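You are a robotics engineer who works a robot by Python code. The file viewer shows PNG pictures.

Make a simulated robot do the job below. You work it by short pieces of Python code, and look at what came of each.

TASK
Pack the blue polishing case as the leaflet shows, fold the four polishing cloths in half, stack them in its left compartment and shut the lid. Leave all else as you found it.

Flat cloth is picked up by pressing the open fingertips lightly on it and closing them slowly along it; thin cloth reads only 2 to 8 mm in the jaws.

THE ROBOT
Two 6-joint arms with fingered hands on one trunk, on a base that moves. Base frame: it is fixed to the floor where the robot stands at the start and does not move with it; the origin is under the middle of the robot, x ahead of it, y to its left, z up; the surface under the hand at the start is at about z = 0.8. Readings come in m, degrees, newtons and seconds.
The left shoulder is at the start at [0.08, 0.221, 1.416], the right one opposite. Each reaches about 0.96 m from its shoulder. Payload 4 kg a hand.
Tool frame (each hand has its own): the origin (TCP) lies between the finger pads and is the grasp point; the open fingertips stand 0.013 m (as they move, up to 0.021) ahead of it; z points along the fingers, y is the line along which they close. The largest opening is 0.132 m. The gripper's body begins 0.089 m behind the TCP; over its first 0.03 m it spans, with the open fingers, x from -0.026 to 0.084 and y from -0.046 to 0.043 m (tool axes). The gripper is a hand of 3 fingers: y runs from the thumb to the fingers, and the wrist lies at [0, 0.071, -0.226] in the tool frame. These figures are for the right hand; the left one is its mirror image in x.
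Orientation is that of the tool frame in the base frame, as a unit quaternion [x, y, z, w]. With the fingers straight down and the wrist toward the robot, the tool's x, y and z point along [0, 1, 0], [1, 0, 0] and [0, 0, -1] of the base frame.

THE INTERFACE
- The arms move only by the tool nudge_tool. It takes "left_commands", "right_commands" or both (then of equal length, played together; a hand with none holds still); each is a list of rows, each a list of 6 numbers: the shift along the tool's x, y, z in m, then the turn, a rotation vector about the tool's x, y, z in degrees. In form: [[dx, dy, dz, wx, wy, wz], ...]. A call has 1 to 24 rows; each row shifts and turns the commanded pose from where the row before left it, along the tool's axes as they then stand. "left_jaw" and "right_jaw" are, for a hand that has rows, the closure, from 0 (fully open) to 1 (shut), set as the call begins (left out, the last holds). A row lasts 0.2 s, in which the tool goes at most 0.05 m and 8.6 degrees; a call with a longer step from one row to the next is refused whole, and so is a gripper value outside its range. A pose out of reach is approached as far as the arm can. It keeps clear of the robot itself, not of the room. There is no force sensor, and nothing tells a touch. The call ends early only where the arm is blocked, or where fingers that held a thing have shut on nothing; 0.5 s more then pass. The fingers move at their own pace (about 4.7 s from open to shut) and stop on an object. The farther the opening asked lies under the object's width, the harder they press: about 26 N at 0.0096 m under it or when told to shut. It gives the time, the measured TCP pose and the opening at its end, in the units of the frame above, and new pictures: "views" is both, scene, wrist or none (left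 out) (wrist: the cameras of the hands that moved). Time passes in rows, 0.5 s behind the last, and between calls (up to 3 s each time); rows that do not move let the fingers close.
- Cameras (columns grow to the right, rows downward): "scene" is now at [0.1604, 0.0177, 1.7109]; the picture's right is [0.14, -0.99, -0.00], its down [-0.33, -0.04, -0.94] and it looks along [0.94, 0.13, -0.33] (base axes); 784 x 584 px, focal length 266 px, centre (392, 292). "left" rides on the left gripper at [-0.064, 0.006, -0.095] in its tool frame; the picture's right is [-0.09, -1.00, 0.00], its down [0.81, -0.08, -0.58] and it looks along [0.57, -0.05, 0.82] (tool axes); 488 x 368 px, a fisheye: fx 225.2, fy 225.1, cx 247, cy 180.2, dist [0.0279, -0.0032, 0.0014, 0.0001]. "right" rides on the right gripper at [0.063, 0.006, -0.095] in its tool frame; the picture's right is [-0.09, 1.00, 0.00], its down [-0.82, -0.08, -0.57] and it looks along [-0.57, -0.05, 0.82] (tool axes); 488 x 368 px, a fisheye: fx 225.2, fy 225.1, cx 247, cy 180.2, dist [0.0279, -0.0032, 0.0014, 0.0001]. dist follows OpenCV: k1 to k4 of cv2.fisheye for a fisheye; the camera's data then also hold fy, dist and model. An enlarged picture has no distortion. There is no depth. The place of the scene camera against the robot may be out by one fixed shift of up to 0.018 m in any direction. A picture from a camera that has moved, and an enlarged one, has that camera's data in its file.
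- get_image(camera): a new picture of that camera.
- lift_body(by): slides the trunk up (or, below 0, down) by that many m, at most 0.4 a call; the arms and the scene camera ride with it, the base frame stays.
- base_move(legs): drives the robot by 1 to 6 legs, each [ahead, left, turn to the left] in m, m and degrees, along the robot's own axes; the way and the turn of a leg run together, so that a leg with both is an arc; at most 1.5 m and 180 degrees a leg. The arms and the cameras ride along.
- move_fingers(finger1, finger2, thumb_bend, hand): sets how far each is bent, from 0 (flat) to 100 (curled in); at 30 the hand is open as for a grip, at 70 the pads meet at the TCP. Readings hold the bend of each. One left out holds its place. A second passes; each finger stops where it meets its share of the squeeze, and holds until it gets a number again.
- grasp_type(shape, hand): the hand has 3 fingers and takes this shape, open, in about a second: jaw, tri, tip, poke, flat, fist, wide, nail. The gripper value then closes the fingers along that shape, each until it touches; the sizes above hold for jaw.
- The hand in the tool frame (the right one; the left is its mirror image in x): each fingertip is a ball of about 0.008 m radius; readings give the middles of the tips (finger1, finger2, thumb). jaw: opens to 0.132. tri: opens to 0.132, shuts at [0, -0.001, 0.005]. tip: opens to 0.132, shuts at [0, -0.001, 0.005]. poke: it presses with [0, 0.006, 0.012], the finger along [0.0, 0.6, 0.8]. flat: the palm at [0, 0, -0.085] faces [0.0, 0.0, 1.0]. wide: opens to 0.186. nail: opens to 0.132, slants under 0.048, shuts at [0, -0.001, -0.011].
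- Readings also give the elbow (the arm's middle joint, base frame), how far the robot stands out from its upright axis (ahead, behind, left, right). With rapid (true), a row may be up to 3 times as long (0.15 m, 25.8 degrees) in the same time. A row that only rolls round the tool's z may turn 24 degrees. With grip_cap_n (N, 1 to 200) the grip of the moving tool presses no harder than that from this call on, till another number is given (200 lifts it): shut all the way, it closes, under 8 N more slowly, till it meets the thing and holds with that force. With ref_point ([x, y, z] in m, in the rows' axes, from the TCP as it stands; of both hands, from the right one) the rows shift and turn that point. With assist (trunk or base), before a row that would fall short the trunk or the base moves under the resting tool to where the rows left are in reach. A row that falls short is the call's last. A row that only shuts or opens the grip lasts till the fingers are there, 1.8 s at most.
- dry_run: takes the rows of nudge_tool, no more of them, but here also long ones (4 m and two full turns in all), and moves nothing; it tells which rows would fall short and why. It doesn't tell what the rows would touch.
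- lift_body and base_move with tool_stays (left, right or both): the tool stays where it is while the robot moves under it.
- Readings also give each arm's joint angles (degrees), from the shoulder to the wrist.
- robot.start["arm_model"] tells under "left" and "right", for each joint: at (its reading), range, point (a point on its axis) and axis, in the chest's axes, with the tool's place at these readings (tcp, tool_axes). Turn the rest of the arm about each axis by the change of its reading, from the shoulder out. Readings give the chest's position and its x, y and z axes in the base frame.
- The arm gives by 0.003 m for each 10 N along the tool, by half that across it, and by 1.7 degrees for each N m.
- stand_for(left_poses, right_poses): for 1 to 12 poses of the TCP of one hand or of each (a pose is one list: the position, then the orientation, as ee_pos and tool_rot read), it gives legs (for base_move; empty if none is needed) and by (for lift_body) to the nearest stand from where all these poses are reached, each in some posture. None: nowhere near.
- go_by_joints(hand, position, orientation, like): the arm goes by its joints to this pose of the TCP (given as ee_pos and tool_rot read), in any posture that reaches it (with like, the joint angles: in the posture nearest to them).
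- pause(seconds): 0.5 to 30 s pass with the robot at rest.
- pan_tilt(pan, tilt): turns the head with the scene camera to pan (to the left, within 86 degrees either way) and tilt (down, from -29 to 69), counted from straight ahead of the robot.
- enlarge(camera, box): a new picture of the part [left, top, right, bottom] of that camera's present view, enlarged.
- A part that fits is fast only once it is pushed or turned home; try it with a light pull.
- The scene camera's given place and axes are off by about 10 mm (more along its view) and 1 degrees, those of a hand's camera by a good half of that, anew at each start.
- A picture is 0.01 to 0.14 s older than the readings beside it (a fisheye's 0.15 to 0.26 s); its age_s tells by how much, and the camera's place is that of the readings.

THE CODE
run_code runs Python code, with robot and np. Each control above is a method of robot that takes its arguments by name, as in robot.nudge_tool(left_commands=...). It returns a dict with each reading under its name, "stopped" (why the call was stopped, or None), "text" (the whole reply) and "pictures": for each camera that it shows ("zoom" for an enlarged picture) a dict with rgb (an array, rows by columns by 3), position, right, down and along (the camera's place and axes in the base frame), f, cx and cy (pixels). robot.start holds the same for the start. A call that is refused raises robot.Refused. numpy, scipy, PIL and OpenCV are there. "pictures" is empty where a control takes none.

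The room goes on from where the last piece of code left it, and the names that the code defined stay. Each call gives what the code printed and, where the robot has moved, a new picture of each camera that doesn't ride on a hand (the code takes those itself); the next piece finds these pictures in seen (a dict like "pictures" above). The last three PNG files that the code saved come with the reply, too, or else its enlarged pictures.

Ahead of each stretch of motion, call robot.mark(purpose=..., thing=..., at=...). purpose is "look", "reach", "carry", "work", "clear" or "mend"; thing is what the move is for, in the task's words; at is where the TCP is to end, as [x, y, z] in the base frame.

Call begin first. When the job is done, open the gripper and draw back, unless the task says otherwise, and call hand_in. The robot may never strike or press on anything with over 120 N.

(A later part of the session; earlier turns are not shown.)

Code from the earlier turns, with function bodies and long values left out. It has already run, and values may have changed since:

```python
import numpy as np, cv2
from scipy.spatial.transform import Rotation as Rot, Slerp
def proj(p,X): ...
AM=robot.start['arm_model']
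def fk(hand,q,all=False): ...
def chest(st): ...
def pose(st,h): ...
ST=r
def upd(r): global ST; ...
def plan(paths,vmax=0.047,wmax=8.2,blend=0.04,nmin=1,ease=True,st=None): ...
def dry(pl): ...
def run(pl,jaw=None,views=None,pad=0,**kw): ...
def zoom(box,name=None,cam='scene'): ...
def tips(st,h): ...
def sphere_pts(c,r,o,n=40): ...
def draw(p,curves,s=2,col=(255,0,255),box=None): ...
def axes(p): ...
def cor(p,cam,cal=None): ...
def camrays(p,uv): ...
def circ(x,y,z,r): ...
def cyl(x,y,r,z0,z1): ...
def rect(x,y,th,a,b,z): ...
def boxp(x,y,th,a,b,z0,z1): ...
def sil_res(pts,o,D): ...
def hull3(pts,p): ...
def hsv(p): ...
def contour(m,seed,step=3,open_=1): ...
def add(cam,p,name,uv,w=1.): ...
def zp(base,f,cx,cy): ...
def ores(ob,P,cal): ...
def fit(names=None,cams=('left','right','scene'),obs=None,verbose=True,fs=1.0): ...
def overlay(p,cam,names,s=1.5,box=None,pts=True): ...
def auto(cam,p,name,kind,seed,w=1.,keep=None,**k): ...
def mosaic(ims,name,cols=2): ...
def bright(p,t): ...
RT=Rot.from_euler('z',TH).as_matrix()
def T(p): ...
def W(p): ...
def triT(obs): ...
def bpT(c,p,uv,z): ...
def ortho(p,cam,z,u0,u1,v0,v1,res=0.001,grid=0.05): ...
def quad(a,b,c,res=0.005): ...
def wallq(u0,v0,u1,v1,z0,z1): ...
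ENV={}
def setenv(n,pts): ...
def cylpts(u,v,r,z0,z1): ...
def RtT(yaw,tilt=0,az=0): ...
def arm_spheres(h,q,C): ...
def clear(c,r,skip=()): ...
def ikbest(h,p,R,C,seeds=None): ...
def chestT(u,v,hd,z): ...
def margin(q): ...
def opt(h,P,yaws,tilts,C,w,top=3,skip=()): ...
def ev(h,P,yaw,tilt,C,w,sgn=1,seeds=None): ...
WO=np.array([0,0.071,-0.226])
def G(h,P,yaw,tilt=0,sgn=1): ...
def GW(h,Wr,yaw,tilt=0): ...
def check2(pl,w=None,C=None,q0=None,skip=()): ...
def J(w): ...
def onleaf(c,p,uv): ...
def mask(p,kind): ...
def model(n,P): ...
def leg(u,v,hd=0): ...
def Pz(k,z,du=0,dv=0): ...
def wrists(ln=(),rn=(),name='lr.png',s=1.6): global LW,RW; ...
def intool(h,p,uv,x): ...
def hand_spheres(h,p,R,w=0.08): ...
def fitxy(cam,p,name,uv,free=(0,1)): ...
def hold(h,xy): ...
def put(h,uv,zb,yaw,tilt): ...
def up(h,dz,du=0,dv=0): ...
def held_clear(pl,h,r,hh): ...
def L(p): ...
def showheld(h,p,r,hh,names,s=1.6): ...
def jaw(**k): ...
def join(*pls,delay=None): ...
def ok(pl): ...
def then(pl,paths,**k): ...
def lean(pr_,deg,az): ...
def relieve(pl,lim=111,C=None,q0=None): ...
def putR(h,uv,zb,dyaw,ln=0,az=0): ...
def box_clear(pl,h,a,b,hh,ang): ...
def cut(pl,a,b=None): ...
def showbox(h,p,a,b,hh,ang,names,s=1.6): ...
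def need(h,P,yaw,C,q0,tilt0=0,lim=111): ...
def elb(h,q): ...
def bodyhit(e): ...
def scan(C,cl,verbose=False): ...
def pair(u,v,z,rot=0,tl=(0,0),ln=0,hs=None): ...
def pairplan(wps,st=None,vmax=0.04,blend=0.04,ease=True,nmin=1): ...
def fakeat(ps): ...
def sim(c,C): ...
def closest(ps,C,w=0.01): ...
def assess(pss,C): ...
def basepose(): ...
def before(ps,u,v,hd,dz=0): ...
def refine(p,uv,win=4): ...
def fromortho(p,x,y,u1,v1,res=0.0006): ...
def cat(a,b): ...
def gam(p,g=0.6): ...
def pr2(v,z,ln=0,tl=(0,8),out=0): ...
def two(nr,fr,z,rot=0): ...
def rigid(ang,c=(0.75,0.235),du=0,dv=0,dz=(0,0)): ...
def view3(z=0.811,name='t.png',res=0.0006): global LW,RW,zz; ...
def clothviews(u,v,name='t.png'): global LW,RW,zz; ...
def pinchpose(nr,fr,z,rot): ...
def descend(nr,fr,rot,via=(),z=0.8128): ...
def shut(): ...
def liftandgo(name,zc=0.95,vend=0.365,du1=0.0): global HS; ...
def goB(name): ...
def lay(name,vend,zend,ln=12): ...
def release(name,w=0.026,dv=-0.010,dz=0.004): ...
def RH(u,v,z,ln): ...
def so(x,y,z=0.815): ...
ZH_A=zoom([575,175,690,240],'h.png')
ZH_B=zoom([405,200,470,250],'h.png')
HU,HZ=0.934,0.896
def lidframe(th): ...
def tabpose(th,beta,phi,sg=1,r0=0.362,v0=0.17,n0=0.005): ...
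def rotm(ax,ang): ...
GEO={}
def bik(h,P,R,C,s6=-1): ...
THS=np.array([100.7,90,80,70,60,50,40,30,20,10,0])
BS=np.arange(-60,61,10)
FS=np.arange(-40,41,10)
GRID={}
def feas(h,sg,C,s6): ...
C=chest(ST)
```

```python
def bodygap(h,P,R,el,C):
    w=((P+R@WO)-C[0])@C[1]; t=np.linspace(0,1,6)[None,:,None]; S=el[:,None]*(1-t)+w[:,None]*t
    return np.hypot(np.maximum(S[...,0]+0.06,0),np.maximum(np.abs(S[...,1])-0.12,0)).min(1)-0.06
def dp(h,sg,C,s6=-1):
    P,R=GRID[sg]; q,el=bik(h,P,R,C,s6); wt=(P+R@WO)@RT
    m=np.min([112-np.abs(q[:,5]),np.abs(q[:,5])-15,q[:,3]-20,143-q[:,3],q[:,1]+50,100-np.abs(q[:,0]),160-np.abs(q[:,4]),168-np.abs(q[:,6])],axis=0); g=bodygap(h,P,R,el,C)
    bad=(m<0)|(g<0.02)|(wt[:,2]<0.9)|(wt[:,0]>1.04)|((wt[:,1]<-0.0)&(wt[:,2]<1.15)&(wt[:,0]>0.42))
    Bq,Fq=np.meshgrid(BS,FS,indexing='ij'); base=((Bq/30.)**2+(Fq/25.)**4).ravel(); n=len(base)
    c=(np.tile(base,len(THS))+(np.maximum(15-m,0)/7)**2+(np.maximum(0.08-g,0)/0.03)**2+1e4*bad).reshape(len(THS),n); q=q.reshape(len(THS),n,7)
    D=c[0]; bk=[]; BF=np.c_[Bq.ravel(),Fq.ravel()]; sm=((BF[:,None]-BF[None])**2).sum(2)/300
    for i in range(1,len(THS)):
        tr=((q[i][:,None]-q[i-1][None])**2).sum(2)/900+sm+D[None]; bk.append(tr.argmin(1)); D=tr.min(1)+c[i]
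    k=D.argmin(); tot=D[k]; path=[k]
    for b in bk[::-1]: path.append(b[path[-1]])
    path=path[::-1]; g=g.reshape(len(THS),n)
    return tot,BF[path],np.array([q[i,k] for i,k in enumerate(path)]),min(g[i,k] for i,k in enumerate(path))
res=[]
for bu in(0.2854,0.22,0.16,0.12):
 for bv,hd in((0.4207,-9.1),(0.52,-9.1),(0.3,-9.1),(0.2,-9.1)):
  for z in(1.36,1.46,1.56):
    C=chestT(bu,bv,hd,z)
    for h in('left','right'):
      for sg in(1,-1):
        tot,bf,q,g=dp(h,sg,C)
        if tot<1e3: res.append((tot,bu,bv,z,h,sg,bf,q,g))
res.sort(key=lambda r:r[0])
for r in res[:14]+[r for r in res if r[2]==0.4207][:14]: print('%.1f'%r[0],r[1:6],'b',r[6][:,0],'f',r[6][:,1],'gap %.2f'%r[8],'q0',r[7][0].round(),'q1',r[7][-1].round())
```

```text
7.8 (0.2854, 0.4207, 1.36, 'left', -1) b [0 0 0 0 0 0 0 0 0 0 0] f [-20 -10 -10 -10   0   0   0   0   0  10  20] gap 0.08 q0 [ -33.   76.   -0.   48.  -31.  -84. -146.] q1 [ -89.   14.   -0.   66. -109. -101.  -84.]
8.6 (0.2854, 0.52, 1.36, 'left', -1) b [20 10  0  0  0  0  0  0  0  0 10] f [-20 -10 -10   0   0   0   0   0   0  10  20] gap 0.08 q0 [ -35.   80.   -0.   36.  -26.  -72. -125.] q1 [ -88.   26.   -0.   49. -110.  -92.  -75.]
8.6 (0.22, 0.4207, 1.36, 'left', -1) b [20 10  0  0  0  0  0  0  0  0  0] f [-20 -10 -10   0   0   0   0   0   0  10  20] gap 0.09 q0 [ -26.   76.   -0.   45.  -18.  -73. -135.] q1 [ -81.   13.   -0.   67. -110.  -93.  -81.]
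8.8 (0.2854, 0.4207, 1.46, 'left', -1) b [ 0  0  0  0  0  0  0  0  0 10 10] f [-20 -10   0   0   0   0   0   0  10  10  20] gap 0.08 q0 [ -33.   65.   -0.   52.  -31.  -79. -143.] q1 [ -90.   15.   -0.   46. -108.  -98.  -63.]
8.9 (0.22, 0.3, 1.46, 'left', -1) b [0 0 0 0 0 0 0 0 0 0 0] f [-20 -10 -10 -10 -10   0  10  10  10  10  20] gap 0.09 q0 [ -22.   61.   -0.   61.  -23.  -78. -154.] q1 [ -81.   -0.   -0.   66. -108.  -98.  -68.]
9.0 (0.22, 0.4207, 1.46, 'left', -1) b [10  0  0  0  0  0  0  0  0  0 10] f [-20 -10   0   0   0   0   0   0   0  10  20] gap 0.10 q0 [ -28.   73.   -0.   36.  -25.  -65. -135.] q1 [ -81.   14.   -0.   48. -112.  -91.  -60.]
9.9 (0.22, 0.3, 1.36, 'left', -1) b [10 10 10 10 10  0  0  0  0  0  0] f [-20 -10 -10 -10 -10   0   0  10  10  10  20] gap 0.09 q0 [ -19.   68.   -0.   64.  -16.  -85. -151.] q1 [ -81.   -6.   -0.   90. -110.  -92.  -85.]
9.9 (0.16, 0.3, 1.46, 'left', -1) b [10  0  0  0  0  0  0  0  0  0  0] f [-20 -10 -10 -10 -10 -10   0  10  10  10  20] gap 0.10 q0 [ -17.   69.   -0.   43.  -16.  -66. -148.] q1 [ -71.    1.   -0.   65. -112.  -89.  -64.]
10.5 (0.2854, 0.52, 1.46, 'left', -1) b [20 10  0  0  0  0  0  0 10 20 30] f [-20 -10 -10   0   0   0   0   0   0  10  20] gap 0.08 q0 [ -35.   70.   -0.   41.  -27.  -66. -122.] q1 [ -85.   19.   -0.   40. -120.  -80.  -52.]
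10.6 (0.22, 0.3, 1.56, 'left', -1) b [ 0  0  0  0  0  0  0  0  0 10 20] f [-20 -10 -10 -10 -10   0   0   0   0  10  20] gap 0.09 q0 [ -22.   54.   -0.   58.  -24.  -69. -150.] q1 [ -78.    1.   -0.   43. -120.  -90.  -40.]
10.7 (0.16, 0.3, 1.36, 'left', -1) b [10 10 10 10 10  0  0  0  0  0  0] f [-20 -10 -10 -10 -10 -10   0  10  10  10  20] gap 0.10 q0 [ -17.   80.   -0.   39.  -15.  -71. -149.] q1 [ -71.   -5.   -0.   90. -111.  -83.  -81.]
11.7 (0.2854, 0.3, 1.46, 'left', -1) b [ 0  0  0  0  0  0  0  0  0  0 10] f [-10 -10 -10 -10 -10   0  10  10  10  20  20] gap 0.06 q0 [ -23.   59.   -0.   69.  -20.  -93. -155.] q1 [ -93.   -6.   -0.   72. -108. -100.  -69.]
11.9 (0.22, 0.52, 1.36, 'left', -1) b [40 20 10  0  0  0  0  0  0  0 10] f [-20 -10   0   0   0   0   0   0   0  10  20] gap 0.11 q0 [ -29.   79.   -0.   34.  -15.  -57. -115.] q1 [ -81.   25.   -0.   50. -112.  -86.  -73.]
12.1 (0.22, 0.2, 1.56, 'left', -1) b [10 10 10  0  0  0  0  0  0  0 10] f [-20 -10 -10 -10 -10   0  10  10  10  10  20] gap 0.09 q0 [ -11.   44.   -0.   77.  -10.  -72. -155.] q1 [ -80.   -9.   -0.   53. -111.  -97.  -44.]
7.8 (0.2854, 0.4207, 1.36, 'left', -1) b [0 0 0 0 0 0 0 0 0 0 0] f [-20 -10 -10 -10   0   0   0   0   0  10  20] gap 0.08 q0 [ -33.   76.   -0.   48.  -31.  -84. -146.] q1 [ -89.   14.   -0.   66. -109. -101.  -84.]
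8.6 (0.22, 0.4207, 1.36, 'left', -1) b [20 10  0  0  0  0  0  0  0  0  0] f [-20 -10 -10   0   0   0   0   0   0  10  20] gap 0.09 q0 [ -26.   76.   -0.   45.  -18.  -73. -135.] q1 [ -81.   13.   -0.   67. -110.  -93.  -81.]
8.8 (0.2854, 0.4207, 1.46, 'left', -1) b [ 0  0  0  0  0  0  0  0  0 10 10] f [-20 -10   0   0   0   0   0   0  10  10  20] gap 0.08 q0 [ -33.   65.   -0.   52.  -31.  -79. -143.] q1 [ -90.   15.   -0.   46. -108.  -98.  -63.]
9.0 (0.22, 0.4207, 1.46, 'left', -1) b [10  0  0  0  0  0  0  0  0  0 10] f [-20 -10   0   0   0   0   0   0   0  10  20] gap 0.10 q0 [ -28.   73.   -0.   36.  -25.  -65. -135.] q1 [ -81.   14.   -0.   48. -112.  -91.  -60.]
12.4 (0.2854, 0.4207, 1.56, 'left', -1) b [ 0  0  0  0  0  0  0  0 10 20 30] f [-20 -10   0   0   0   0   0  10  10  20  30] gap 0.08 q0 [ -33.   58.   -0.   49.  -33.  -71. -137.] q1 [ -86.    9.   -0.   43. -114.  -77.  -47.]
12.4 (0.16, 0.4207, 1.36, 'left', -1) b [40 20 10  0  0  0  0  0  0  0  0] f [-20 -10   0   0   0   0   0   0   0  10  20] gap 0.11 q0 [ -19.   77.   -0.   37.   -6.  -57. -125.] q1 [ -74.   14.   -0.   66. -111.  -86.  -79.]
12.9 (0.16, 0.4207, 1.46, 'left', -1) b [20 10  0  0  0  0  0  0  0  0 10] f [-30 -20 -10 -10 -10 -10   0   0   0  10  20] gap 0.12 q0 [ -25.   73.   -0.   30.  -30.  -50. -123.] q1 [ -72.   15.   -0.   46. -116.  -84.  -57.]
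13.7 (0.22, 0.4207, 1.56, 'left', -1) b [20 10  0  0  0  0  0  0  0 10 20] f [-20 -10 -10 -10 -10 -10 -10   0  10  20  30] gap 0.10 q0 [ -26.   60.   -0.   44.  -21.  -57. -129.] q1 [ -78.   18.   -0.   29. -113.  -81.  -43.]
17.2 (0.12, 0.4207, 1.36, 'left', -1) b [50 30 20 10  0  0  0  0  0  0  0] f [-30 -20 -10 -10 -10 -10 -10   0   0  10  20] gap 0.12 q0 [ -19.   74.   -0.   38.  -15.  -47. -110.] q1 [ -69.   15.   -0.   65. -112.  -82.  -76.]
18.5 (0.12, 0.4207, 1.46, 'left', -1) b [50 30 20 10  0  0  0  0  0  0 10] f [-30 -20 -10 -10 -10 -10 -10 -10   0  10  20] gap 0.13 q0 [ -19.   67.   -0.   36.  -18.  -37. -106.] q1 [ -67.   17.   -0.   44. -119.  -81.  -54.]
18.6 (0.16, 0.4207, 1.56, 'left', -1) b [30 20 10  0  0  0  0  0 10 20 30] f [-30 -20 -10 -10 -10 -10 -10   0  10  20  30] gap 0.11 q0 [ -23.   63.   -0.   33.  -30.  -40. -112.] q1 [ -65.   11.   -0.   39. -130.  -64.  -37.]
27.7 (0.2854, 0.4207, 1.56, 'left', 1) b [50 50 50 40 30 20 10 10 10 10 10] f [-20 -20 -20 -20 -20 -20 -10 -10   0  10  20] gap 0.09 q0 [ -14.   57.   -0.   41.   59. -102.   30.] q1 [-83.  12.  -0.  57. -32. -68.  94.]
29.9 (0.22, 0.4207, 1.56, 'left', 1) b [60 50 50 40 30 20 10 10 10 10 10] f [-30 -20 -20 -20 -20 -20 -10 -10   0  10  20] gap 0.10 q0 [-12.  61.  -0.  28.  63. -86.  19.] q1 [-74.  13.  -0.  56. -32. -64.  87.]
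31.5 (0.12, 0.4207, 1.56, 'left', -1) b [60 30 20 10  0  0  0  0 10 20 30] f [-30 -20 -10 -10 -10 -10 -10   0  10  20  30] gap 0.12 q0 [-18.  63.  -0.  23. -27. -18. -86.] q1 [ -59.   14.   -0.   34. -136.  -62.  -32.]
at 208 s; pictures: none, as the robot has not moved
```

```python
BS=np.arange(-70,71,10); FS=np.arange(-50,51,5)
ps=[tabpose(t,b,f,1,r0=0.355) for t in THS for b in BS for f in FS]; GRID[1]=(np.array([p[0] for p in ps]),np.array([p[1] for p in ps]))
res=[]
for bu in(0.2854,0.24,0.2,0.16):
 for bv,hd in((0.4207,-9.1),(0.52,-9.1),(0.33,-9.1),(0.62,-9.1)):
  for z in(1.46,1.52,1.58):
    C=chestT(bu,bv,hd,z)
    for h in('left','right'):
        tot,bf,q,g=dp(h,1,C)
        if tot<1e3: res.append((tot,bu,bv,z,h,1,bf,q,g))
res.sort(key=lambda r:r[0])
for r in res[:12]+[r for r in res if r[4]=='right'][:12]: print('%.1f'%r[0],r[1:5],'b',r[6][:,0],'f',r[6][:,1],'gap %.2f'%r[8],'q0',r[7][0].round(),'q1',r[7][-1].round())
```

```text
23.2 (0.2854, 0.52, 1.58, 'left') b [40 30 30 30 20 10 10 10 10 20 30] f [-35 -20 -20 -20 -20 -15 -10  -5   5  10  20] gap 0.10 q0 [-27.  64.  -0.  28.  41. -81.  35.] q1 [-79.  23.  -0.  36. -35. -48.  79.]
23.6 (0.2854, 0.4207, 1.58, 'left') b [40 40 40 40 30 20 10 10 10 10 10] f [-25 -25 -25 -20 -20 -15 -10  -5   0   5  15] gap 0.09 q0 [ -17.   57.   -0.   43.   48. -101.   34.] q1 [-84.  16.  -0.  43. -40. -62. 103.]
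23.6 (0.2854, 0.52, 1.52, 'left') b [50 40 40 40 30 20 10 10 10 10 20] f [-30 -20 -20 -20 -20 -15 -10  -5   0  10  15] gap 0.10 q0 [-24.  62.  -0.  38.  52. -87.  37.] q1 [-82.  23.  -0.  45. -38. -62.  88.]
24.8 (0.24, 0.4207, 1.58, 'left') b [50 40 40 30 30 20 10 10 10 10 10] f [-30 -25 -25 -25 -20 -15 -10  -5   0   5  15] gap 0.10 q0 [-15.  59.  -0.  34.  54. -90.  26.] q1 [-78.  16.  -0.  43. -41. -58.  98.]
27.4 (0.2854, 0.52, 1.46, 'left') b [50 50 50 50 40 30 20 10 10 10 10] f [-25 -20 -20 -20 -20 -20 -15 -10  -5   0  10] gap 0.09 q0 [-23.  70.  -0.  32.  56. -92.  37.] q1 [-84.  26.  -0.  47. -42. -74.  96.]
28.3 (0.24, 0.52, 1.52, 'left') b [50 40 30 30 30 20 10 10 10 10 20] f [-40 -25 -20 -20 -20 -15 -10  -5   0  10  15] gap 0.12 q0 [-24.  65.  -0.  31.  47. -76.  35.] q1 [-77.  23.  -0.  45. -38. -59.  84.]
28.4 (0.24, 0.4207, 1.52, 'left') b [50 50 50 40 30 20 10 10 10 10 10] f [-30 -25 -25 -25 -25 -20 -15 -10  -5   0  10] gap 0.09 q0 [-15.  59.  -0.  43.  54. -95.  33.] q1 [-79.  11.  -0.  60. -43. -68.  94.]
28.6 (0.2854, 0.4207, 1.52, 'left') b [50 50 50 50 40 30 20 10 10 10 10] f [-25 -25 -25 -20 -20 -15 -10  -5   0   5  15] gap 0.09 q0 [ -15.   53.   -0.   55.   58. -102.   39.] q1 [-84.  10.  -0.  64. -36. -73.  93.]
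28.8 (0.2, 0.4207, 1.58, 'left') b [50 40 40 30 20 10 10 10 10 10 10] f [-40 -25 -20 -20 -20 -15 -10  -5   0  10  20] gap 0.11 q0 [-16.  60.  -0.  31.  50. -79.  25.] q1 [-71.  16.  -0.  48. -34. -58.  87.]
29.0 (0.24, 0.33, 1.58, 'left') b [50 50 50 40 30 20 10 10 10 10 10] f [-30 -25 -25 -25 -20 -15 -10  -5   0   5  15] gap 0.10 q0 [  -7.   50.   -0.   52.   55. -101.   28.] q1 [-77.  -1.  -0.  66. -39. -62.  93.]
29.2 (0.2, 0.33, 1.58, 'left') b [40 40 40 40 30 20 10 10 10 10 10] f [-35 -30 -30 -25 -20 -15 -10  -5   0   5  15] gap 0.10 q0 [ -9.  59.  -0.  38.  43. -96.  26.] q1 [-70.   0.  -0.  65. -39. -58.  88.]
30.1 (0.2854, 0.33, 1.58, 'left') b [50 50 50 40 30 20 10 10 10 10 10] f [-30 -30 -25 -25 -20 -15 -10  -5   0   5  15] gap 0.08 q0 [  -9.   41.   -0.   68.   56. -104.   36.] q1 [-84.  -1.  -0.  66. -38. -66. 100.]
43.9 (0.24, 0.62, 1.58, 'right') b [ 50  50  50  40  30  20  10   0 -10 -10 -10] f [-35 -30 -30 -30 -25 -15  -5   5  10  10  15] gap 0.06 q0 [  -5.   56.   -0.   40.  -53. -103.  -16.] q1 [ 60. -10.   0.  75.  39. -64. -96.]
45.4 (0.2, 0.62, 1.58, 'right') b [ 30  40  40  40  30  20  10   0 -10 -10 -10] f [-45 -30 -30 -30 -25 -20 -10   0   5  10  15] gap 0.08 q0 [  0.  62.   0.  35. -30. -96. -17.] q1 [ 53.  -7.   0.  73.  39. -60. -90.]
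49.5 (0.2854, 0.62, 1.58, 'right') b [ 60  60  50  40  30  10   0 -10 -10 -10 -10] f [-35 -35 -35 -30 -25 -20 -10  -5  -5   0  10] gap 0.05 q0 [  -7.   43.   -0.   60.  -64. -104.  -22.] q1 [  72.  -10.    0.   72.   43.  -70. -110.]
51.0 (0.2, 0.62, 1.52, 'right') b [ 50  50  50  40  30  20  10   0 -10 -10 -10] f [-40 -35 -35 -35 -30 -25 -15  -5   5  10  15] gap 0.07 q0 [ -5.  64.  -0.  34. -51. -99. -17.] q1 [ 53. -11.   0.  88.  36. -69. -83.]
55.9 (0.24, 0.62, 1.52, 'right') b [ 60  60  60  50  40  30  10   0 -10 -10 -10] f [-35 -35 -35 -35 -30 -20 -10   0   5  10  15] gap 0.05 q0 [  -7.   54.   -0.   48.  -64. -104.  -21.] q1 [ 60. -14.   0.  90.  36. -73. -90.]
56.8 (0.16, 0.62, 1.52, 'right') b [50 50 50 40 30 20 10  0  0  0  0] f [-50 -30 -30 -30 -30 -25 -15  -5   5  15  20] gap 0.06 q0 [ -4.  65.  -0.  31. -48. -87. -16.] q1 [ 41. -13.   0.  92.  26. -62. -59.]
59.4 (0.2, 0.33, 1.58, 'right') b [-40 -40 -40 -30 -20 -10 -10 -10 -10 -10 -10] f [-45 -40 -40 -35 -30 -20 -10  -5   5  10  20] gap 0.08 q0 [  -4.   58.   -0.   39.   40. -102.    7.] q1 [-23. -28.  -0.  91.  -4. -34.   7.]
59.6 (0.2, 0.52, 1.58, 'right') b [40 50 50 40 30 30 30 30 30 30 30] f [-40 -35 -35 -35 -30 -20 -10  -5   0   5  15] gap 0.05 q0 [-11.  66.  -0.  23. -40. -99.  -5.] q1 [ -3. -25.  -0.  87. -26. -32.  42.]
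62.1 (0.24, 0.52, 1.58, 'right') b [60 60 50 40 30 30 30 30 30 30 30] f [-35 -35 -35 -35 -30 -20 -10  -5   0   5  15] gap 0.04 q0 [ -16.   56.   -0.   35.  -61. -107.   -7.] q1 [ -1. -30.  -0.  89. -26. -29.  41.]
62.2 (0.2854, 0.62, 1.52, 'right') b [ 70  70  60  50  30  10   0 -10 -10 -10 -10] f [-30 -30 -35 -35 -30 -25 -20 -15 -10  -5   5] gap 0.05 q0 [  -9.   46.   -0.   58.  -76. -107.  -24.] q1 [  74.  -13.    0.   83.   46.  -78. -107.]
62.5 (0.16, 0.33, 1.58, 'right') b [-20 -30 -40 -30 -20 -10 -10 -10 -10 -10 -10] f [-50 -35 -35 -35 -30 -20 -10  -5   0   5  15] gap 0.07 q0 [ -9.  70.  -0.  20.  20. -91.   4.] q1 [-20. -23.  -0.  85.  -2. -28.   3.]
62.6 (0.2, 0.62, 1.46, 'right') b [ 60  60  60  50  40  20  10   0 -10 -10 -10] f [-40 -35 -35 -35 -35 -30 -20 -10   0  10  15] gap 0.06 q0 [  -7.   62.   -0.   42.  -62. -100.  -23.] q1 [ 53. -14.   0. 100.  34. -77. -77.]
at 208 s; pictures: none, as the robot has not moved
```

```python
for h in('left','right'):
    P,R=pose(ST,h); print(h,[clear(*hand_spheres(h,P+[0,0,dz],R,0.026)[:2]) for dz in(0,0.02,0.05,0.12)])
robot.mark(purpose="clear", thing="pink polishing cloth", at=L(pose(ST,'left')[0]+[0,0,0.12]))
r=upd(robot.lift_body(by=0.12)); print(r['stopped'],T(ST['left_ee_pos']),T(ST['right_ee_pos']),ST['chest position'])
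wrists(); view3(0.83)
```

```text
left [(0.0136, 'case'), (0.0276, 'case'), (0.0407, 'lid'), (0.0537, 'lid')]
right [(0.014, 'case'), (0.028, 'case'), (0.0487, 'case'), (0.0941, 'case')]
None [0.8439 0.2393 0.9815] [0.6605 0.2392 0.9813] [0.1978, 0.4685, 1.5802]
at 210 s; pictures: scene, lr.png, t.png
```

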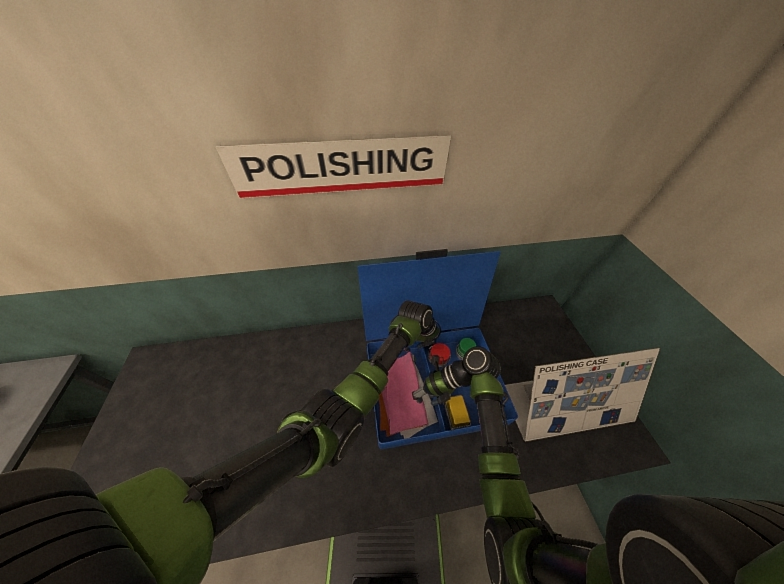

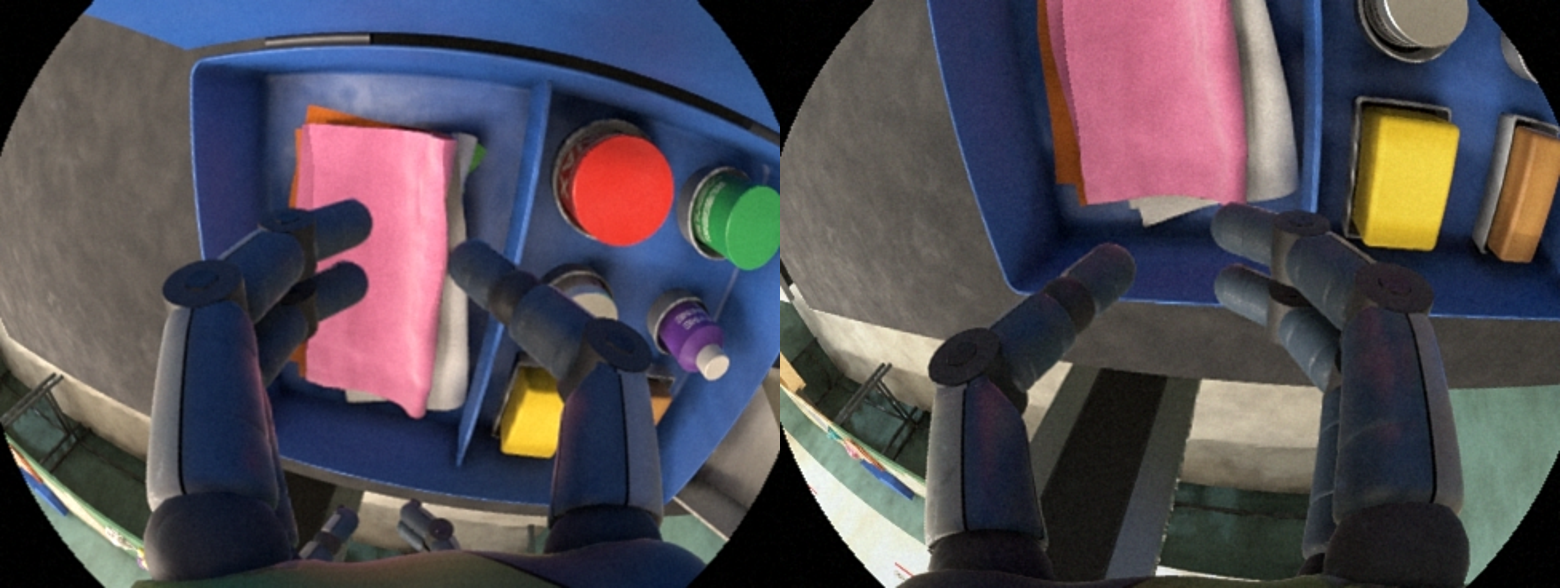

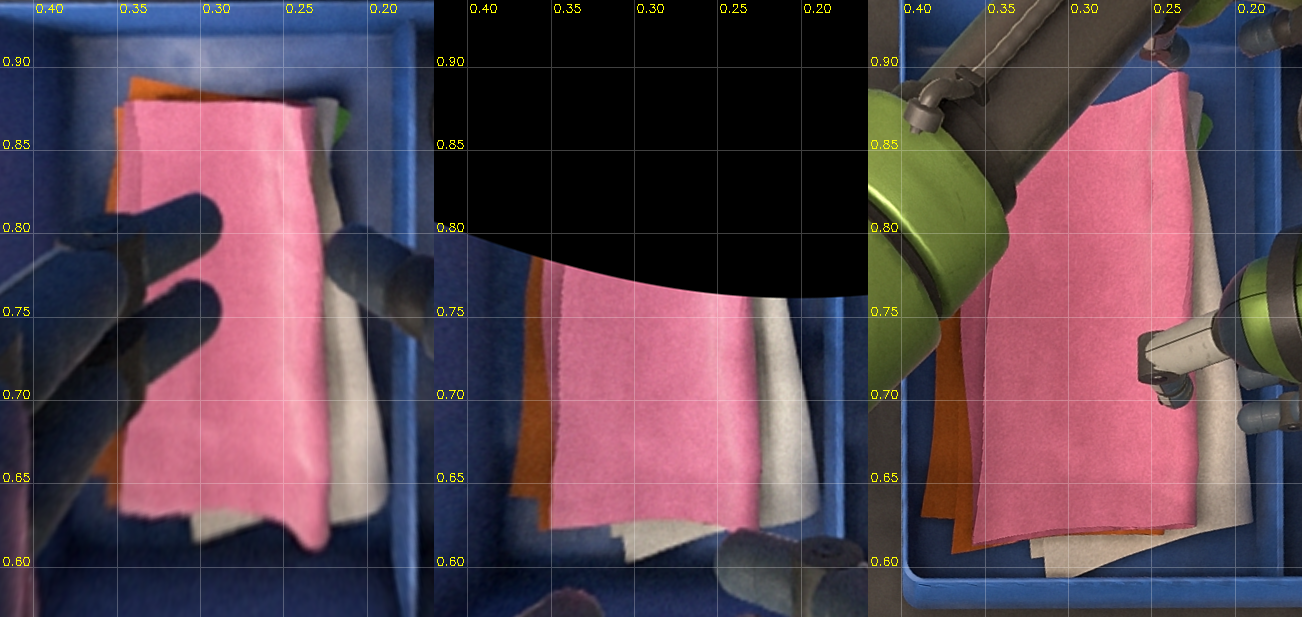

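```python
from scipy.spatial import cKDTree
C=chest(ST)
def lidcloud(th):
    r,n=lidframe(th); pts=[]
    A=np.array([(a,b,c) for a in np.arange(0.0,0.352,0.004)[::-1]+0.003 for b in np.arange(-0.06,0.403,0.004) for c in(0,0.003)]+[(a,b,c) for a in np.arange(0.351,0.378,0.002) for b in np.arange(0.12,0.221,0.002) for c in(0.0005,0.0075)])
    return cKDTree((np.array([HU,0,HZ])+A[:,:1]*r+A[:,1:2]*[0,1,0]+A[:,2:]*n)@RT.T)
LC={t:lidcloud(t) for t in THS}
def sched(th):
    b=np.interp(th,[0,20,50,75,100.7],[32,32,36,42,42]); f=np.interp(th,[0,20,50,75,100.7],[24,10,-9,-21,-26]); r0=np.interp(th,[0,30,100.7],[0.3625,0.361,0.358])
    return tabpose(th,b,f,1,r0=r0,n0=0.004)
for t in THS:
    P,R=sched(t); q,el=bik('left',P[None],R[None],C); c,r,nf=hand_spheres('left',P,R,0.018); d=LC[t].query(c)[0]-r; c2,r2=arm_spheres('left',q[0],C)
    print(t,T(P),'wrist',T(P+R@WO),q[0].round(),'bodygap %.3f'%bodygap('left',P[None],R[None],el,C)[0],'lid f1 %.4f f2 %.4f th %.4f body %.3f'%(d[:13].min(),d[13:26].min(),d[26:39].min(),d[39:].min()),'env',clear(c,r,skip=('lid',)),clear(c2,r2,skip=('lid',)))
```

```text
100.7 [1.0032 0.1724 1.25  ] wrist [1.0008 0.3292 1.4276] [ -17.   56.   -0.   44.   49. -100.   34.] bodygap 0.393 lid f1 0.0042 f2 0.0042 th 0.0029 body 0.037 env (0.0766, 'walls') (0.0636, 'walls')
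90.0 [0.9364 0.1724 1.2572] wrist [0.9097 0.3299 1.4321] [ -21.   40.   -0.   76.   46. -104.   40.] bodygap 0.327 lid f1 0.0045 f2 0.0045 th 0.0033 body 0.037 env (0.1514, 'walls') (0.1546, 'walls')
80.0 [0.8737 0.1725 1.2526] wrist [0.8248 0.3305 1.4222] [ -25.   29.   -0.   94.   40. -103.   40.] bodygap 0.268 lid f1 0.0047 f2 0.0047 th 0.0037 body 0.037 env (0.2172, 'walls') (0.2392, 'walls')
70.0 [0.8127 0.1725 1.2373] wrist [0.7469 0.3272 1.4041] [ -31.   19.   -0.  105.   33. -101.   39.] bodygap 0.212 lid f1 0.0049 f2 0.0049 th 0.0043 body 0.037 env (0.2799, 'walls') (0.3126, 'case')
60.0 [0.7553 0.1724 1.2117] wrist [0.6756 0.3193 1.3797] [-38.  11.  -0. 112.  24. -98.  38.] bodygap 0.164 lid f1 0.0053 f2 0.0053 th 0.0048 body 0.039 env (0.2875, 'leaflet') (0.3092, 'case')
50.0 [0.703  0.1723 1.1765] wrist [0.6078 0.3101 1.3441] [-47.   4.  -0. 115.  14. -92.  38.] bodygap 0.127 lid f1 0.0055 f2 0.0055 th 0.0051 body 0.042 env (0.2665, 'leaflet') (0.3057, 'case')
40.0 [0.6577 0.1723 1.1328] wrist [0.5522 0.3026 1.3002] [-55.  -1.  -0. 114.   6. -85.  40.] bodygap 0.109 lid f1 0.0055 f2 0.0055 th 0.0055 body 0.043 env (0.2174, 'case') (0.3025, 'case')
30.0 [0.6206 0.1722 1.0819] wrist [0.5034 0.2936 1.2481] [-63.  -5.  -0. 108.  -3. -78.  45.] bodygap 0.106 lid f1 0.0054 f2 0.0055 th 0.0055 body 0.045 env (0.1614, 'case') (0.2554, 'case')
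20.0 [0.5928 0.1721 1.0252] wrist [0.4626 0.2835 1.1888] [-69.  -5.  -0.  99. -11. -71.  52.] bodygap 0.103 lid f1 0.0051 f2 0.0051 th 0.0055 body 0.046 env (0.1046, 'case') (0.2088, 'case')
10.0 [0.5752 0.172  0.9645] wrist [0.4353 0.2756 1.1252] [-74.  -3.  -0.  86. -18. -64.  58.] bodygap 0.099 lid f1 0.0045 f2 0.0045 th 0.0051 body 0.047 env (0.0467, 'case') (0.1644, 'case')
0.0 [0.5684 0.1719 0.9016] wrist [0.4178 0.266  1.0584] [-77.   2.  -0.  69. -25. -57.  65.] bodygap 0.094 lid f1 0.0037 f2 0.0037 th 0.0045 body 0.048 env (0.0056, 'case') (0.1255, 'case')
at 210 s; pictures: none, as the robot has not moved
```

```python
ENV['lid']=LC[100.7]
Pg,Rg=sched(100.7); P0,R0=pose(ST,'left'); sl=Slerp([0,1],Rot.from_matrix([R0,Rg])); print(np.degrees(Rot.from_matrix(R0.T@Rg).magnitude()),(RT.T@Rg).round(2))
pre=Pg-0.045*Rg[:,2]; print(T(pre))
wl=[(W((0.86,0.27,1.13)),lean((0,sl(0.55).as_matrix()),8,-20)[1]),(W((0.925,0.245,1.295)),lean((0,sl(0.95).as_matrix()),10,-20)[1]),(pre+[0,0,0.012],lean((0,Rg),3,-20)[1]),(pre,Rg)]
pL=plan({'left':wl},vmax=0.04,blend=0.03)
Pr,Rr=pose(ST,'right'); sh=C[0]+C[1]@np.array(AM['right']['point'][1])
def swing(a,ext,dz):
    M=Rot.from_euler('z',a,degrees=True).as_matrix(); d=M@(Pr-sh); e=d*[1,1,0]; return sh+d+ext*e/np.linalg.norm(e)+[0,0,dz],M@Rr
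wr=[swing(-25,-0.03,0.012),swing(-50,-0.03,0.015),swing(-75,0.0,0.015)]; print([T(w[0]) for w in wr])
pR=plan({'right':wr},vmax=0.04,blend=0.04)
pl=join(pL,pR); check2(pl,{'left':0.05,'right':0.03})
q,el=bik('left',pl['left'][0],pl['left'][1].as_matrix(),C); print(q.round())
qr,_=bik('right',pl['right'][0][-1:],pl['right'][1][-1:].as_matrix(),C); c1,r1,_=hand_spheres('right',*wr[-1],0.06); c2,r2=arm_spheres('right',qr[0],C); SR=(np.vstack([c1,c2]),np.r_[r1,r2])
for t in THS:
    P,R=sched(t); q,el=bik('left',P[None],R[None],C); c,r,nf=hand_spheres('left',P,R,0.018); c2,r2=arm_spheres('left',q[0],C); c=np.vstack([c,c2]); r=np.r_[r,r2]
    print(t,'arms %.3f'%(np.linalg.norm(c[:,None]-SR[0][None],axis=2)-r[:,None]-SR[1][None]).min(),'lid-right %.3f'%(LC[t].query(SR[0])[0]-SR[1]).min())
print(ok(pl))
```

```text
84.65302690024612 [[-0.12  0.94  0.31]
 [ 0.74  0.29 -0.6 ]
 [-0.66  0.15 -0.74]]
[0.9894 0.1995 1.2832]
[array([0.6209, 0.101 , 0.9933]), array([ 0.5554, -0.0162,  0.9963]), array([ 0.4583, -0.1223,  0.9963])]
left rows 14 maxerr 0.00 at 12 qmin [ -32.   16.    0.   58.   18. -109.   41.] qmax [-15.  52.   0.  98.  51. -64. 123.] qend [ -15.   52.    0.   59.   51. -107.   41.] maxstep 13.0 elbow end [0.57 0.62 1.38] elbow zmin 1.23
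right rows 14 maxerr 0.00 at 10 qmin [   2.  -11.    0.   99.   52. -105.   86.] qmax [  77.   -6.    0.  107.   53. -101.   88.] qend [  77.   -6.    0.  102.   53. -103.   88.] maxstep 8.0 elbow end [0.28 0.25 1.2 ] elbow zmin 1.20
    left hand clear (0.0068, 'lid', 14) arm clear (0.0771, 'walls', 14)
    right hand clear (0.0677, 'leaflet', 6) arm clear (0.1323, 'leaflet', 4)
    between arms 0.048 at 0
[[ -32.   29.   -0.   58.   18.  -64.  123.]
 [ -32.   27.   -0.   63.   19.  -66.  119.]
 [ -31.   23.   -0.   72.   22.  -70.  111.]
 [ -29.   20.   -0.   80.   25.  -74.  103.]
 [ -28.   18.   -0.   86.   28.  -77.   95.]
 [ -26.   17.   -0.   91.   31.  -81.   88.]
 [ -24.   15.   -0.   95.   35.  -85.   80.]
 [ -21.   16.   -0.   98.   39.  -90.   72.]
 [ -20.   20.   -0.   98.   42.  -95.   66.]
 [ -18.   24.   -0.   97.   45. -100.   61.]
 [ -16.   28.   -0.   95.   48. -105.   55.]
 [ -15.   34.   -0.   91.   51. -109.   49.]
 [ -15.   42.   -0.   79.   51. -109.   45.]
 [ -15.   49.   -0.   65.   51. -108.   42.]
 [ -15.   52.   -0.   59.   51. -107.   41.]]
100.7 arms 0.310 lid-right 0.445
90.0 arms 0.297 lid-right 0.431
80.0 arms 0.280 lid-right 0.397
70.0 arms 0.263 lid-right 0.350
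60.0 arms 0.240 lid-right 0.293
50.0 arms 0.195 lid-right 0.233
40.0 arms 0.140 lid-right 0.178
30.0 arms 0.092 lid-right 0.135
20.0 arms 0.052 lid-right 0.111
10.0 arms 0.046 lid-right 0.106
0.0 arms 0.075 lid-right 0.135
True
at 210 s; pictures: scene
```

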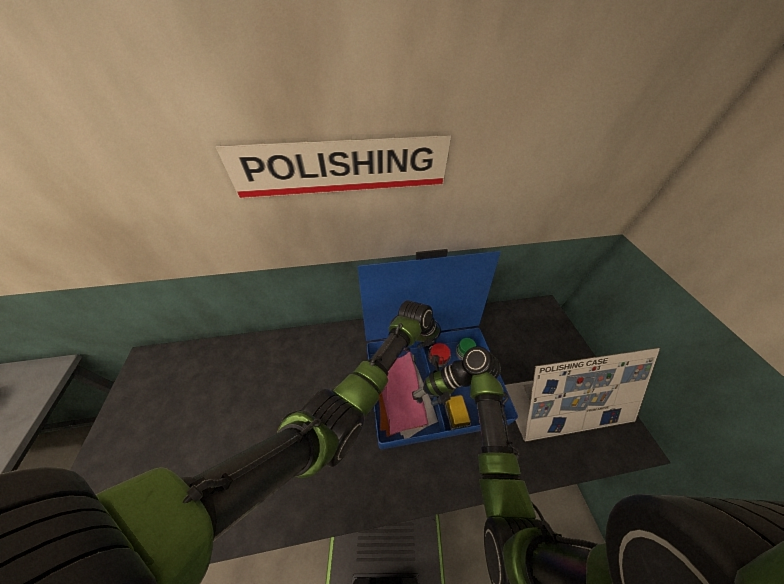

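```python
r_,n_=lidframe(100.7); a_=RT@(np.cos(np.radians(42))*r_+np.sin(np.radians(42))*np.array([0,1.,0]))
pre=Pg+0.048*a_; print(T(pre))
wl=[(W((0.86,0.275,1.13)),lean((0,sl(0.55).as_matrix()),8,-20)[1]),(W((0.925,0.255,1.30)),lean((0,sl(0.95).as_matrix()),12,-20)[1]),(pre+0.025*a_+W([-0.012,0,0]),lean((0,Rg),4,-20)[1]),(pre,Rg)]
pL=plan({'left':wl},vmax=0.04,blend=0.025)
wr=[swing(-25,-0.03,0.012),swing(-52,-0.03,0.015),swing(-72,0.01,0.012),swing(-83,0.07,0.0)]; print([T(w[0]) for w in wr])
pR=plan({'right':wr},vmax=0.04,blend=0.04)
pl=join(pL,pR); check2(pl,{'left':0.05,'right':0.05})
q,el=bik('left',pl['left'][0],pl['left'][1].as_matrix(),C); print(q[:,5].round(),q[:,3].round())
print([clear(*hand_spheres('left',p,R,0.05)[:2])[0] for p,R in zip(pl['left'][0],pl['left'][1].as_matrix())])
qr,_=bik('right',pl['right'][0][-1:],pl['right'][1][-1:].as_matrix(),C); c1,r1,_=hand_spheres('right',*wr[-1],0.06); c2,r2=arm_spheres('right',qr[0],C); SR=(np.vstack([c1,c2]),np.r_[r1,r2])
o=[]
for t in THS:
    P,R=sched(t); q,el=bik('left',P[None],R[None],C); c,r,nf=hand_spheres('left',P,R,0.018); c2,r2=arm_spheres('left',q[0],C); c=np.vstack([c,c2]); r=np.r_[r,r2]
    o.append((np.linalg.norm(c[:,None]-SR[0][None],axis=2)-r[:,None]-SR[1][None]).min())
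print(np.round(o,3)); print(ok(pl))
```

```text
[1.0098 0.2045 1.285 ]
[array([0.6209, 0.101 , 0.9933]), array([ 0.548 , -0.0242,  0.9963]), array([ 0.4789, -0.1238,  0.9933]), array([ 0.432 , -0.2055,  0.9813])]
left rows 15 maxerr 0.00 at 12 qmin [ -32.   15.    0.   52.   18. -110.   37.] qmax [-13.  55.   0.  99.  52. -64. 123.] qend [ -14.   55.    0.   52.   51. -106.   37.] maxstep 15.0 elbow end [0.59 0.62 1.4 ] elbow zmin 1.23
right rows 15 maxerr 0.00 at 8 qmin [   2.  -11.    0.   88.   52. -105.   86.] qmax [ 82.   4.   0. 107.  52. -98.  87.] qend [ 82.   4.   0.  88.  52. -98.  87.] maxstep 8.0 elbow end [0.29 0.18 1.21] elbow zmin 1.20
    left hand clear (0.0183, 'lid', 15) arm clear (0.0569, 'walls', 15)
    right hand clear (0.0683, 'leaflet', 6) arm clear (0.1325, 'leaflet', 4)
    between arms 0.048 at 0
[ -64.  -66.  -70.  -74.  -77.  -81.  -85.  -89.  -94.  -99. -104. -108. -110. -110. -108. -106.] [58. 63. 72. 79. 86. 91. 95. 98. 99. 99. 98. 96. 88. 74. 59. 52.]
[0.0529, 0.0592, 0.0709, 0.0809, 0.08, 0.0795, 0.0794, 0.0776, 0.0704, 0.0632, 0.0566, 0.0555, 0.0527, 0.0342, 0.0272, 0.0183]
[0.315 0.315 0.314 0.307 0.273 0.213 0.165 0.127 0.098 0.092 0.114]
True
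at 210 s; pictures: scene
```

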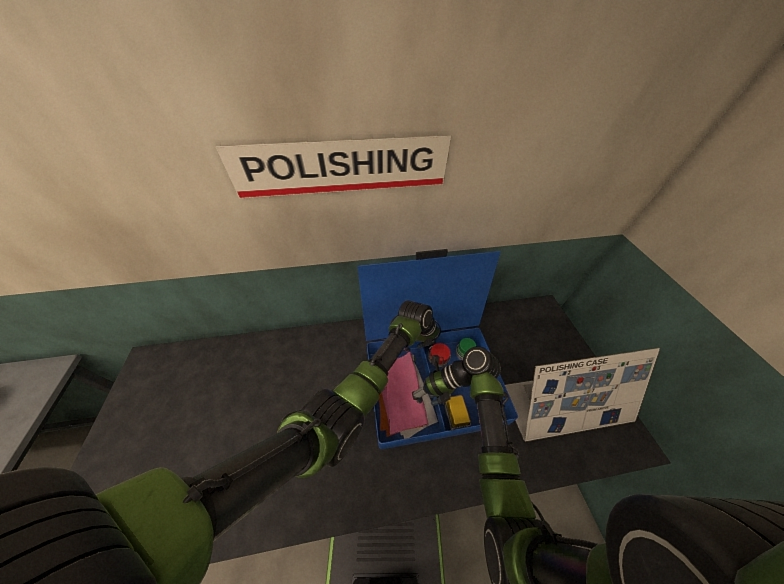

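```python
robot.mark(purpose="reach", thing="lid of the blue polishing case", at=L(Pg))
r=run(pl,jaw={'left':J(0.05),'right':J(0.08)}); wrists()
ZI=zoom([355,315,535,455],'in.png')
```

```text
left [0.9494 0.399  1.2857] err mm [-0.7  0.6  0.7] deg 0.1 w 0.0497 q [-14.3, 54.0, 0.0, 54.7, 51.1, -106.7, 38.6]
right [ 0.4623 -0.1167  0.9832] err mm [-1.6  0.2  1.9] deg 0.2 w 0.0804 q [82.9, 4.2, 0.0, 89.0, 52.3, -98.9, 86.7]
at 213 s; pictures: scene, lr.png, in.png
```

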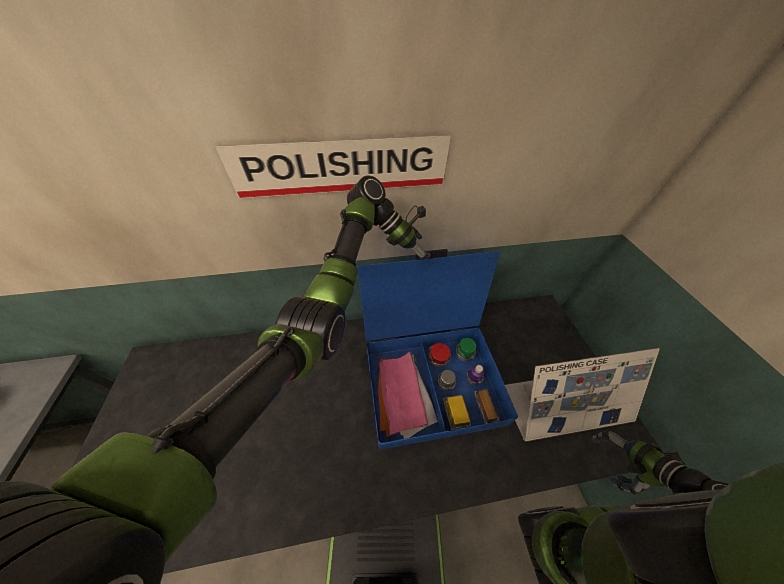

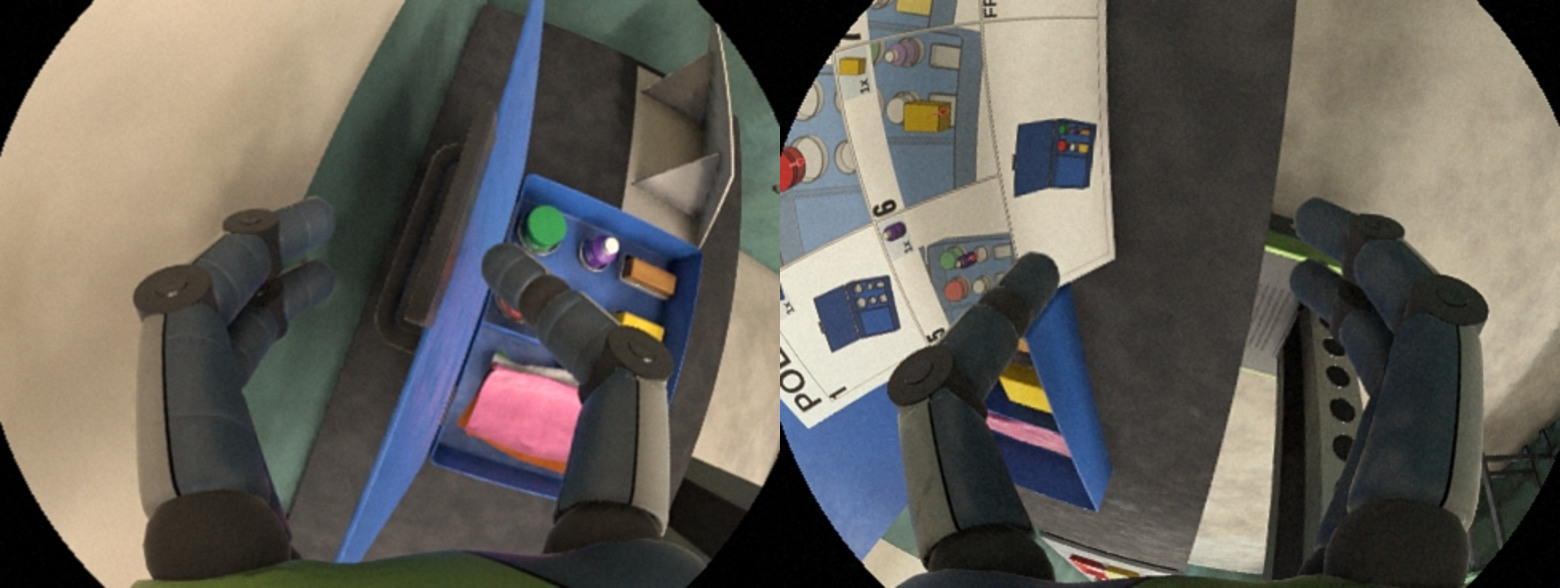

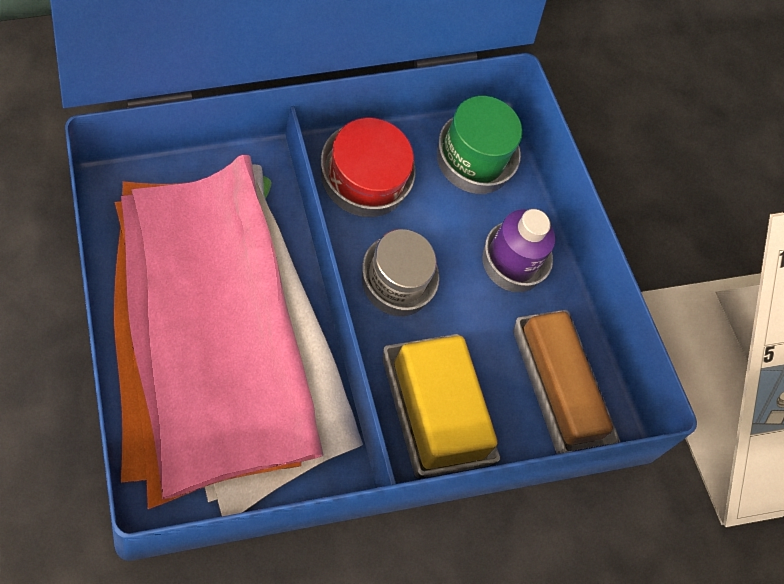

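```python
from PIL import Image, ImageDraw
ZW=zoom([200,50,360,240],None,'left')
def lp(th,r,v,n):
    r_,n_=lidframe(th); return W(np.array([HU,v,HZ])+r*r_+n*n_)
def overlay(pic,cam,segs,name,scale=1):
    im=Image.fromarray(gam(pic['rgb']) if False else pic['rgb']).resize((pic['rgb'].shape[1]*scale,pic['rgb'].shape[0]*scale),Image.BICUBIC); d=ImageDraw.Draw(im)
    for a,b,col in segs:
        uv=proj(cor(pic,cam),np.linspace(a,b,20))*scale+(scale-1)/2; d.line([tuple(x) for x in uv],fill=col)
    im.save(name)
def lidsegs(t):
    S=[]
    for n in(0.0005,0.0075): S+=[(lp(t,0.377,0.12,n),lp(t,0.377,0.22,n),'red'),(lp(t,0.351,0.22,n),lp(t,0.377,0.22,n),'red'),(lp(t,0.351,0.12,n),lp(t,0.377,0.12,n),'red')]
    S+=[(lp(t,0.351,-0.06,0),lp(t,0.351,0.402,0),'yellow'),(lp(t,0.0,0.402,0),lp(t,0.351,0.402,0),'yellow'),(lp(t,0.0,-0.06,0),lp(t,0.351,-0.06,0),'yellow')]
    return S
ZW['rgb']=(255*(ZW['rgb']/255.)**0.6).astype(np.uint8)
overlay(ZW,'left',lidsegs(100.7),'w.png')
zoom([518,342,665,448],'lf.png')
for r in(0.3,0.25,0.2,0.175,0.15):
    print(r,[proj(cor(ZW,'left'),lp(100.7,r,v,n)[None])[0].round() for v in(0.10,0.24) for n in(0.003,0.03)])
```

```text
0.3 [array([293., 146.]), array([236., 136.]), array([187., 444.]), array([131., 421.])]
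0.25 [array([292., 198.]), array([244., 188.]), array([205., 442.]), array([158., 424.])]
0.2 [array([290., 234.]), array([250., 224.]), array([217., 441.]), array([177., 426.])]
0.175 [array([290., 248.]), array([252., 239.]), array([222., 441.]), array([185., 426.])]
0.15 [array([289., 261.]), array([254., 252.]), array([226., 440.]), array([191., 427.])]
at 213 s; pictures: w.png, lf.png
```

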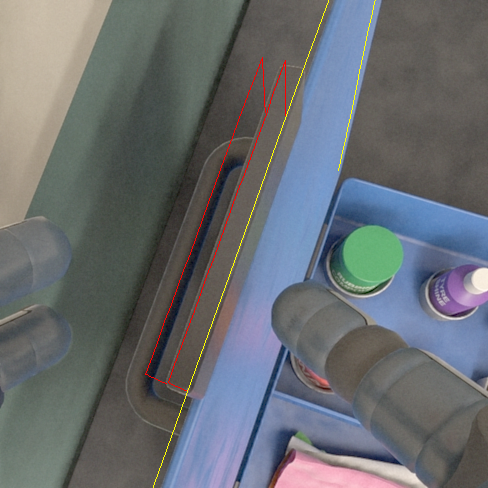

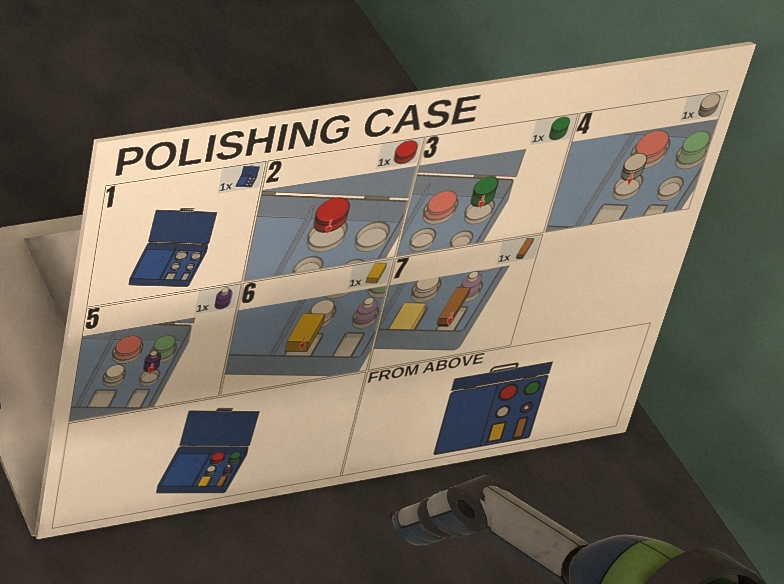

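```python
ZT=zoom([405,235,460,275],'h.png')
for k,o in {'TL front':[('left',ZW,(187,392)),('scene',ZH_B,(196,227)),('scene',ZH_A,(238,239))],'TL back':[('left',ZW,(165,387)),('scene',ZH_B,(186,214))],'TR front':[('left',ZW,(303,68)),('scene',ZH_B,(601,194)),('scene',ZH_A,(427,219))],'TR back':[('left',ZW,(285,66)),('scene',ZH_B,(596,180))]}.items():
    X,e=triT(o); r_,n_=lidframe(100.0); d=X-[HU,0,HZ]; print(k,X,e,'r %.4f n %.4f'%(d@r_,d@n_))
Z2=zoom([230,60,350,220],None,'left'); Z2['rgb']=(255*(Z2['rgb']/255.)**0.55).astype(np.uint8)
overlay(Z2,'left',lidsegs(100.0),'w.png',2)
```

```text
TL front [1.0004 0.2208 1.2679] [0.0015, 0.0013, 0.0023] r 0.3778 n 0.0008
TL back [1.0048 0.2212 1.2684] [0.0003, 0.0003] r 0.3790 n 0.0050
TR front [1.0004 0.1234 1.268 ] [0.0018, 0.0007, 0.0023] r 0.3779 n 0.0008
TR back [1.004  0.1232 1.2687] [0.0002, 0.0002] r 0.3792 n 0.0042
at 213 s; pictures: h.png, w.png
```

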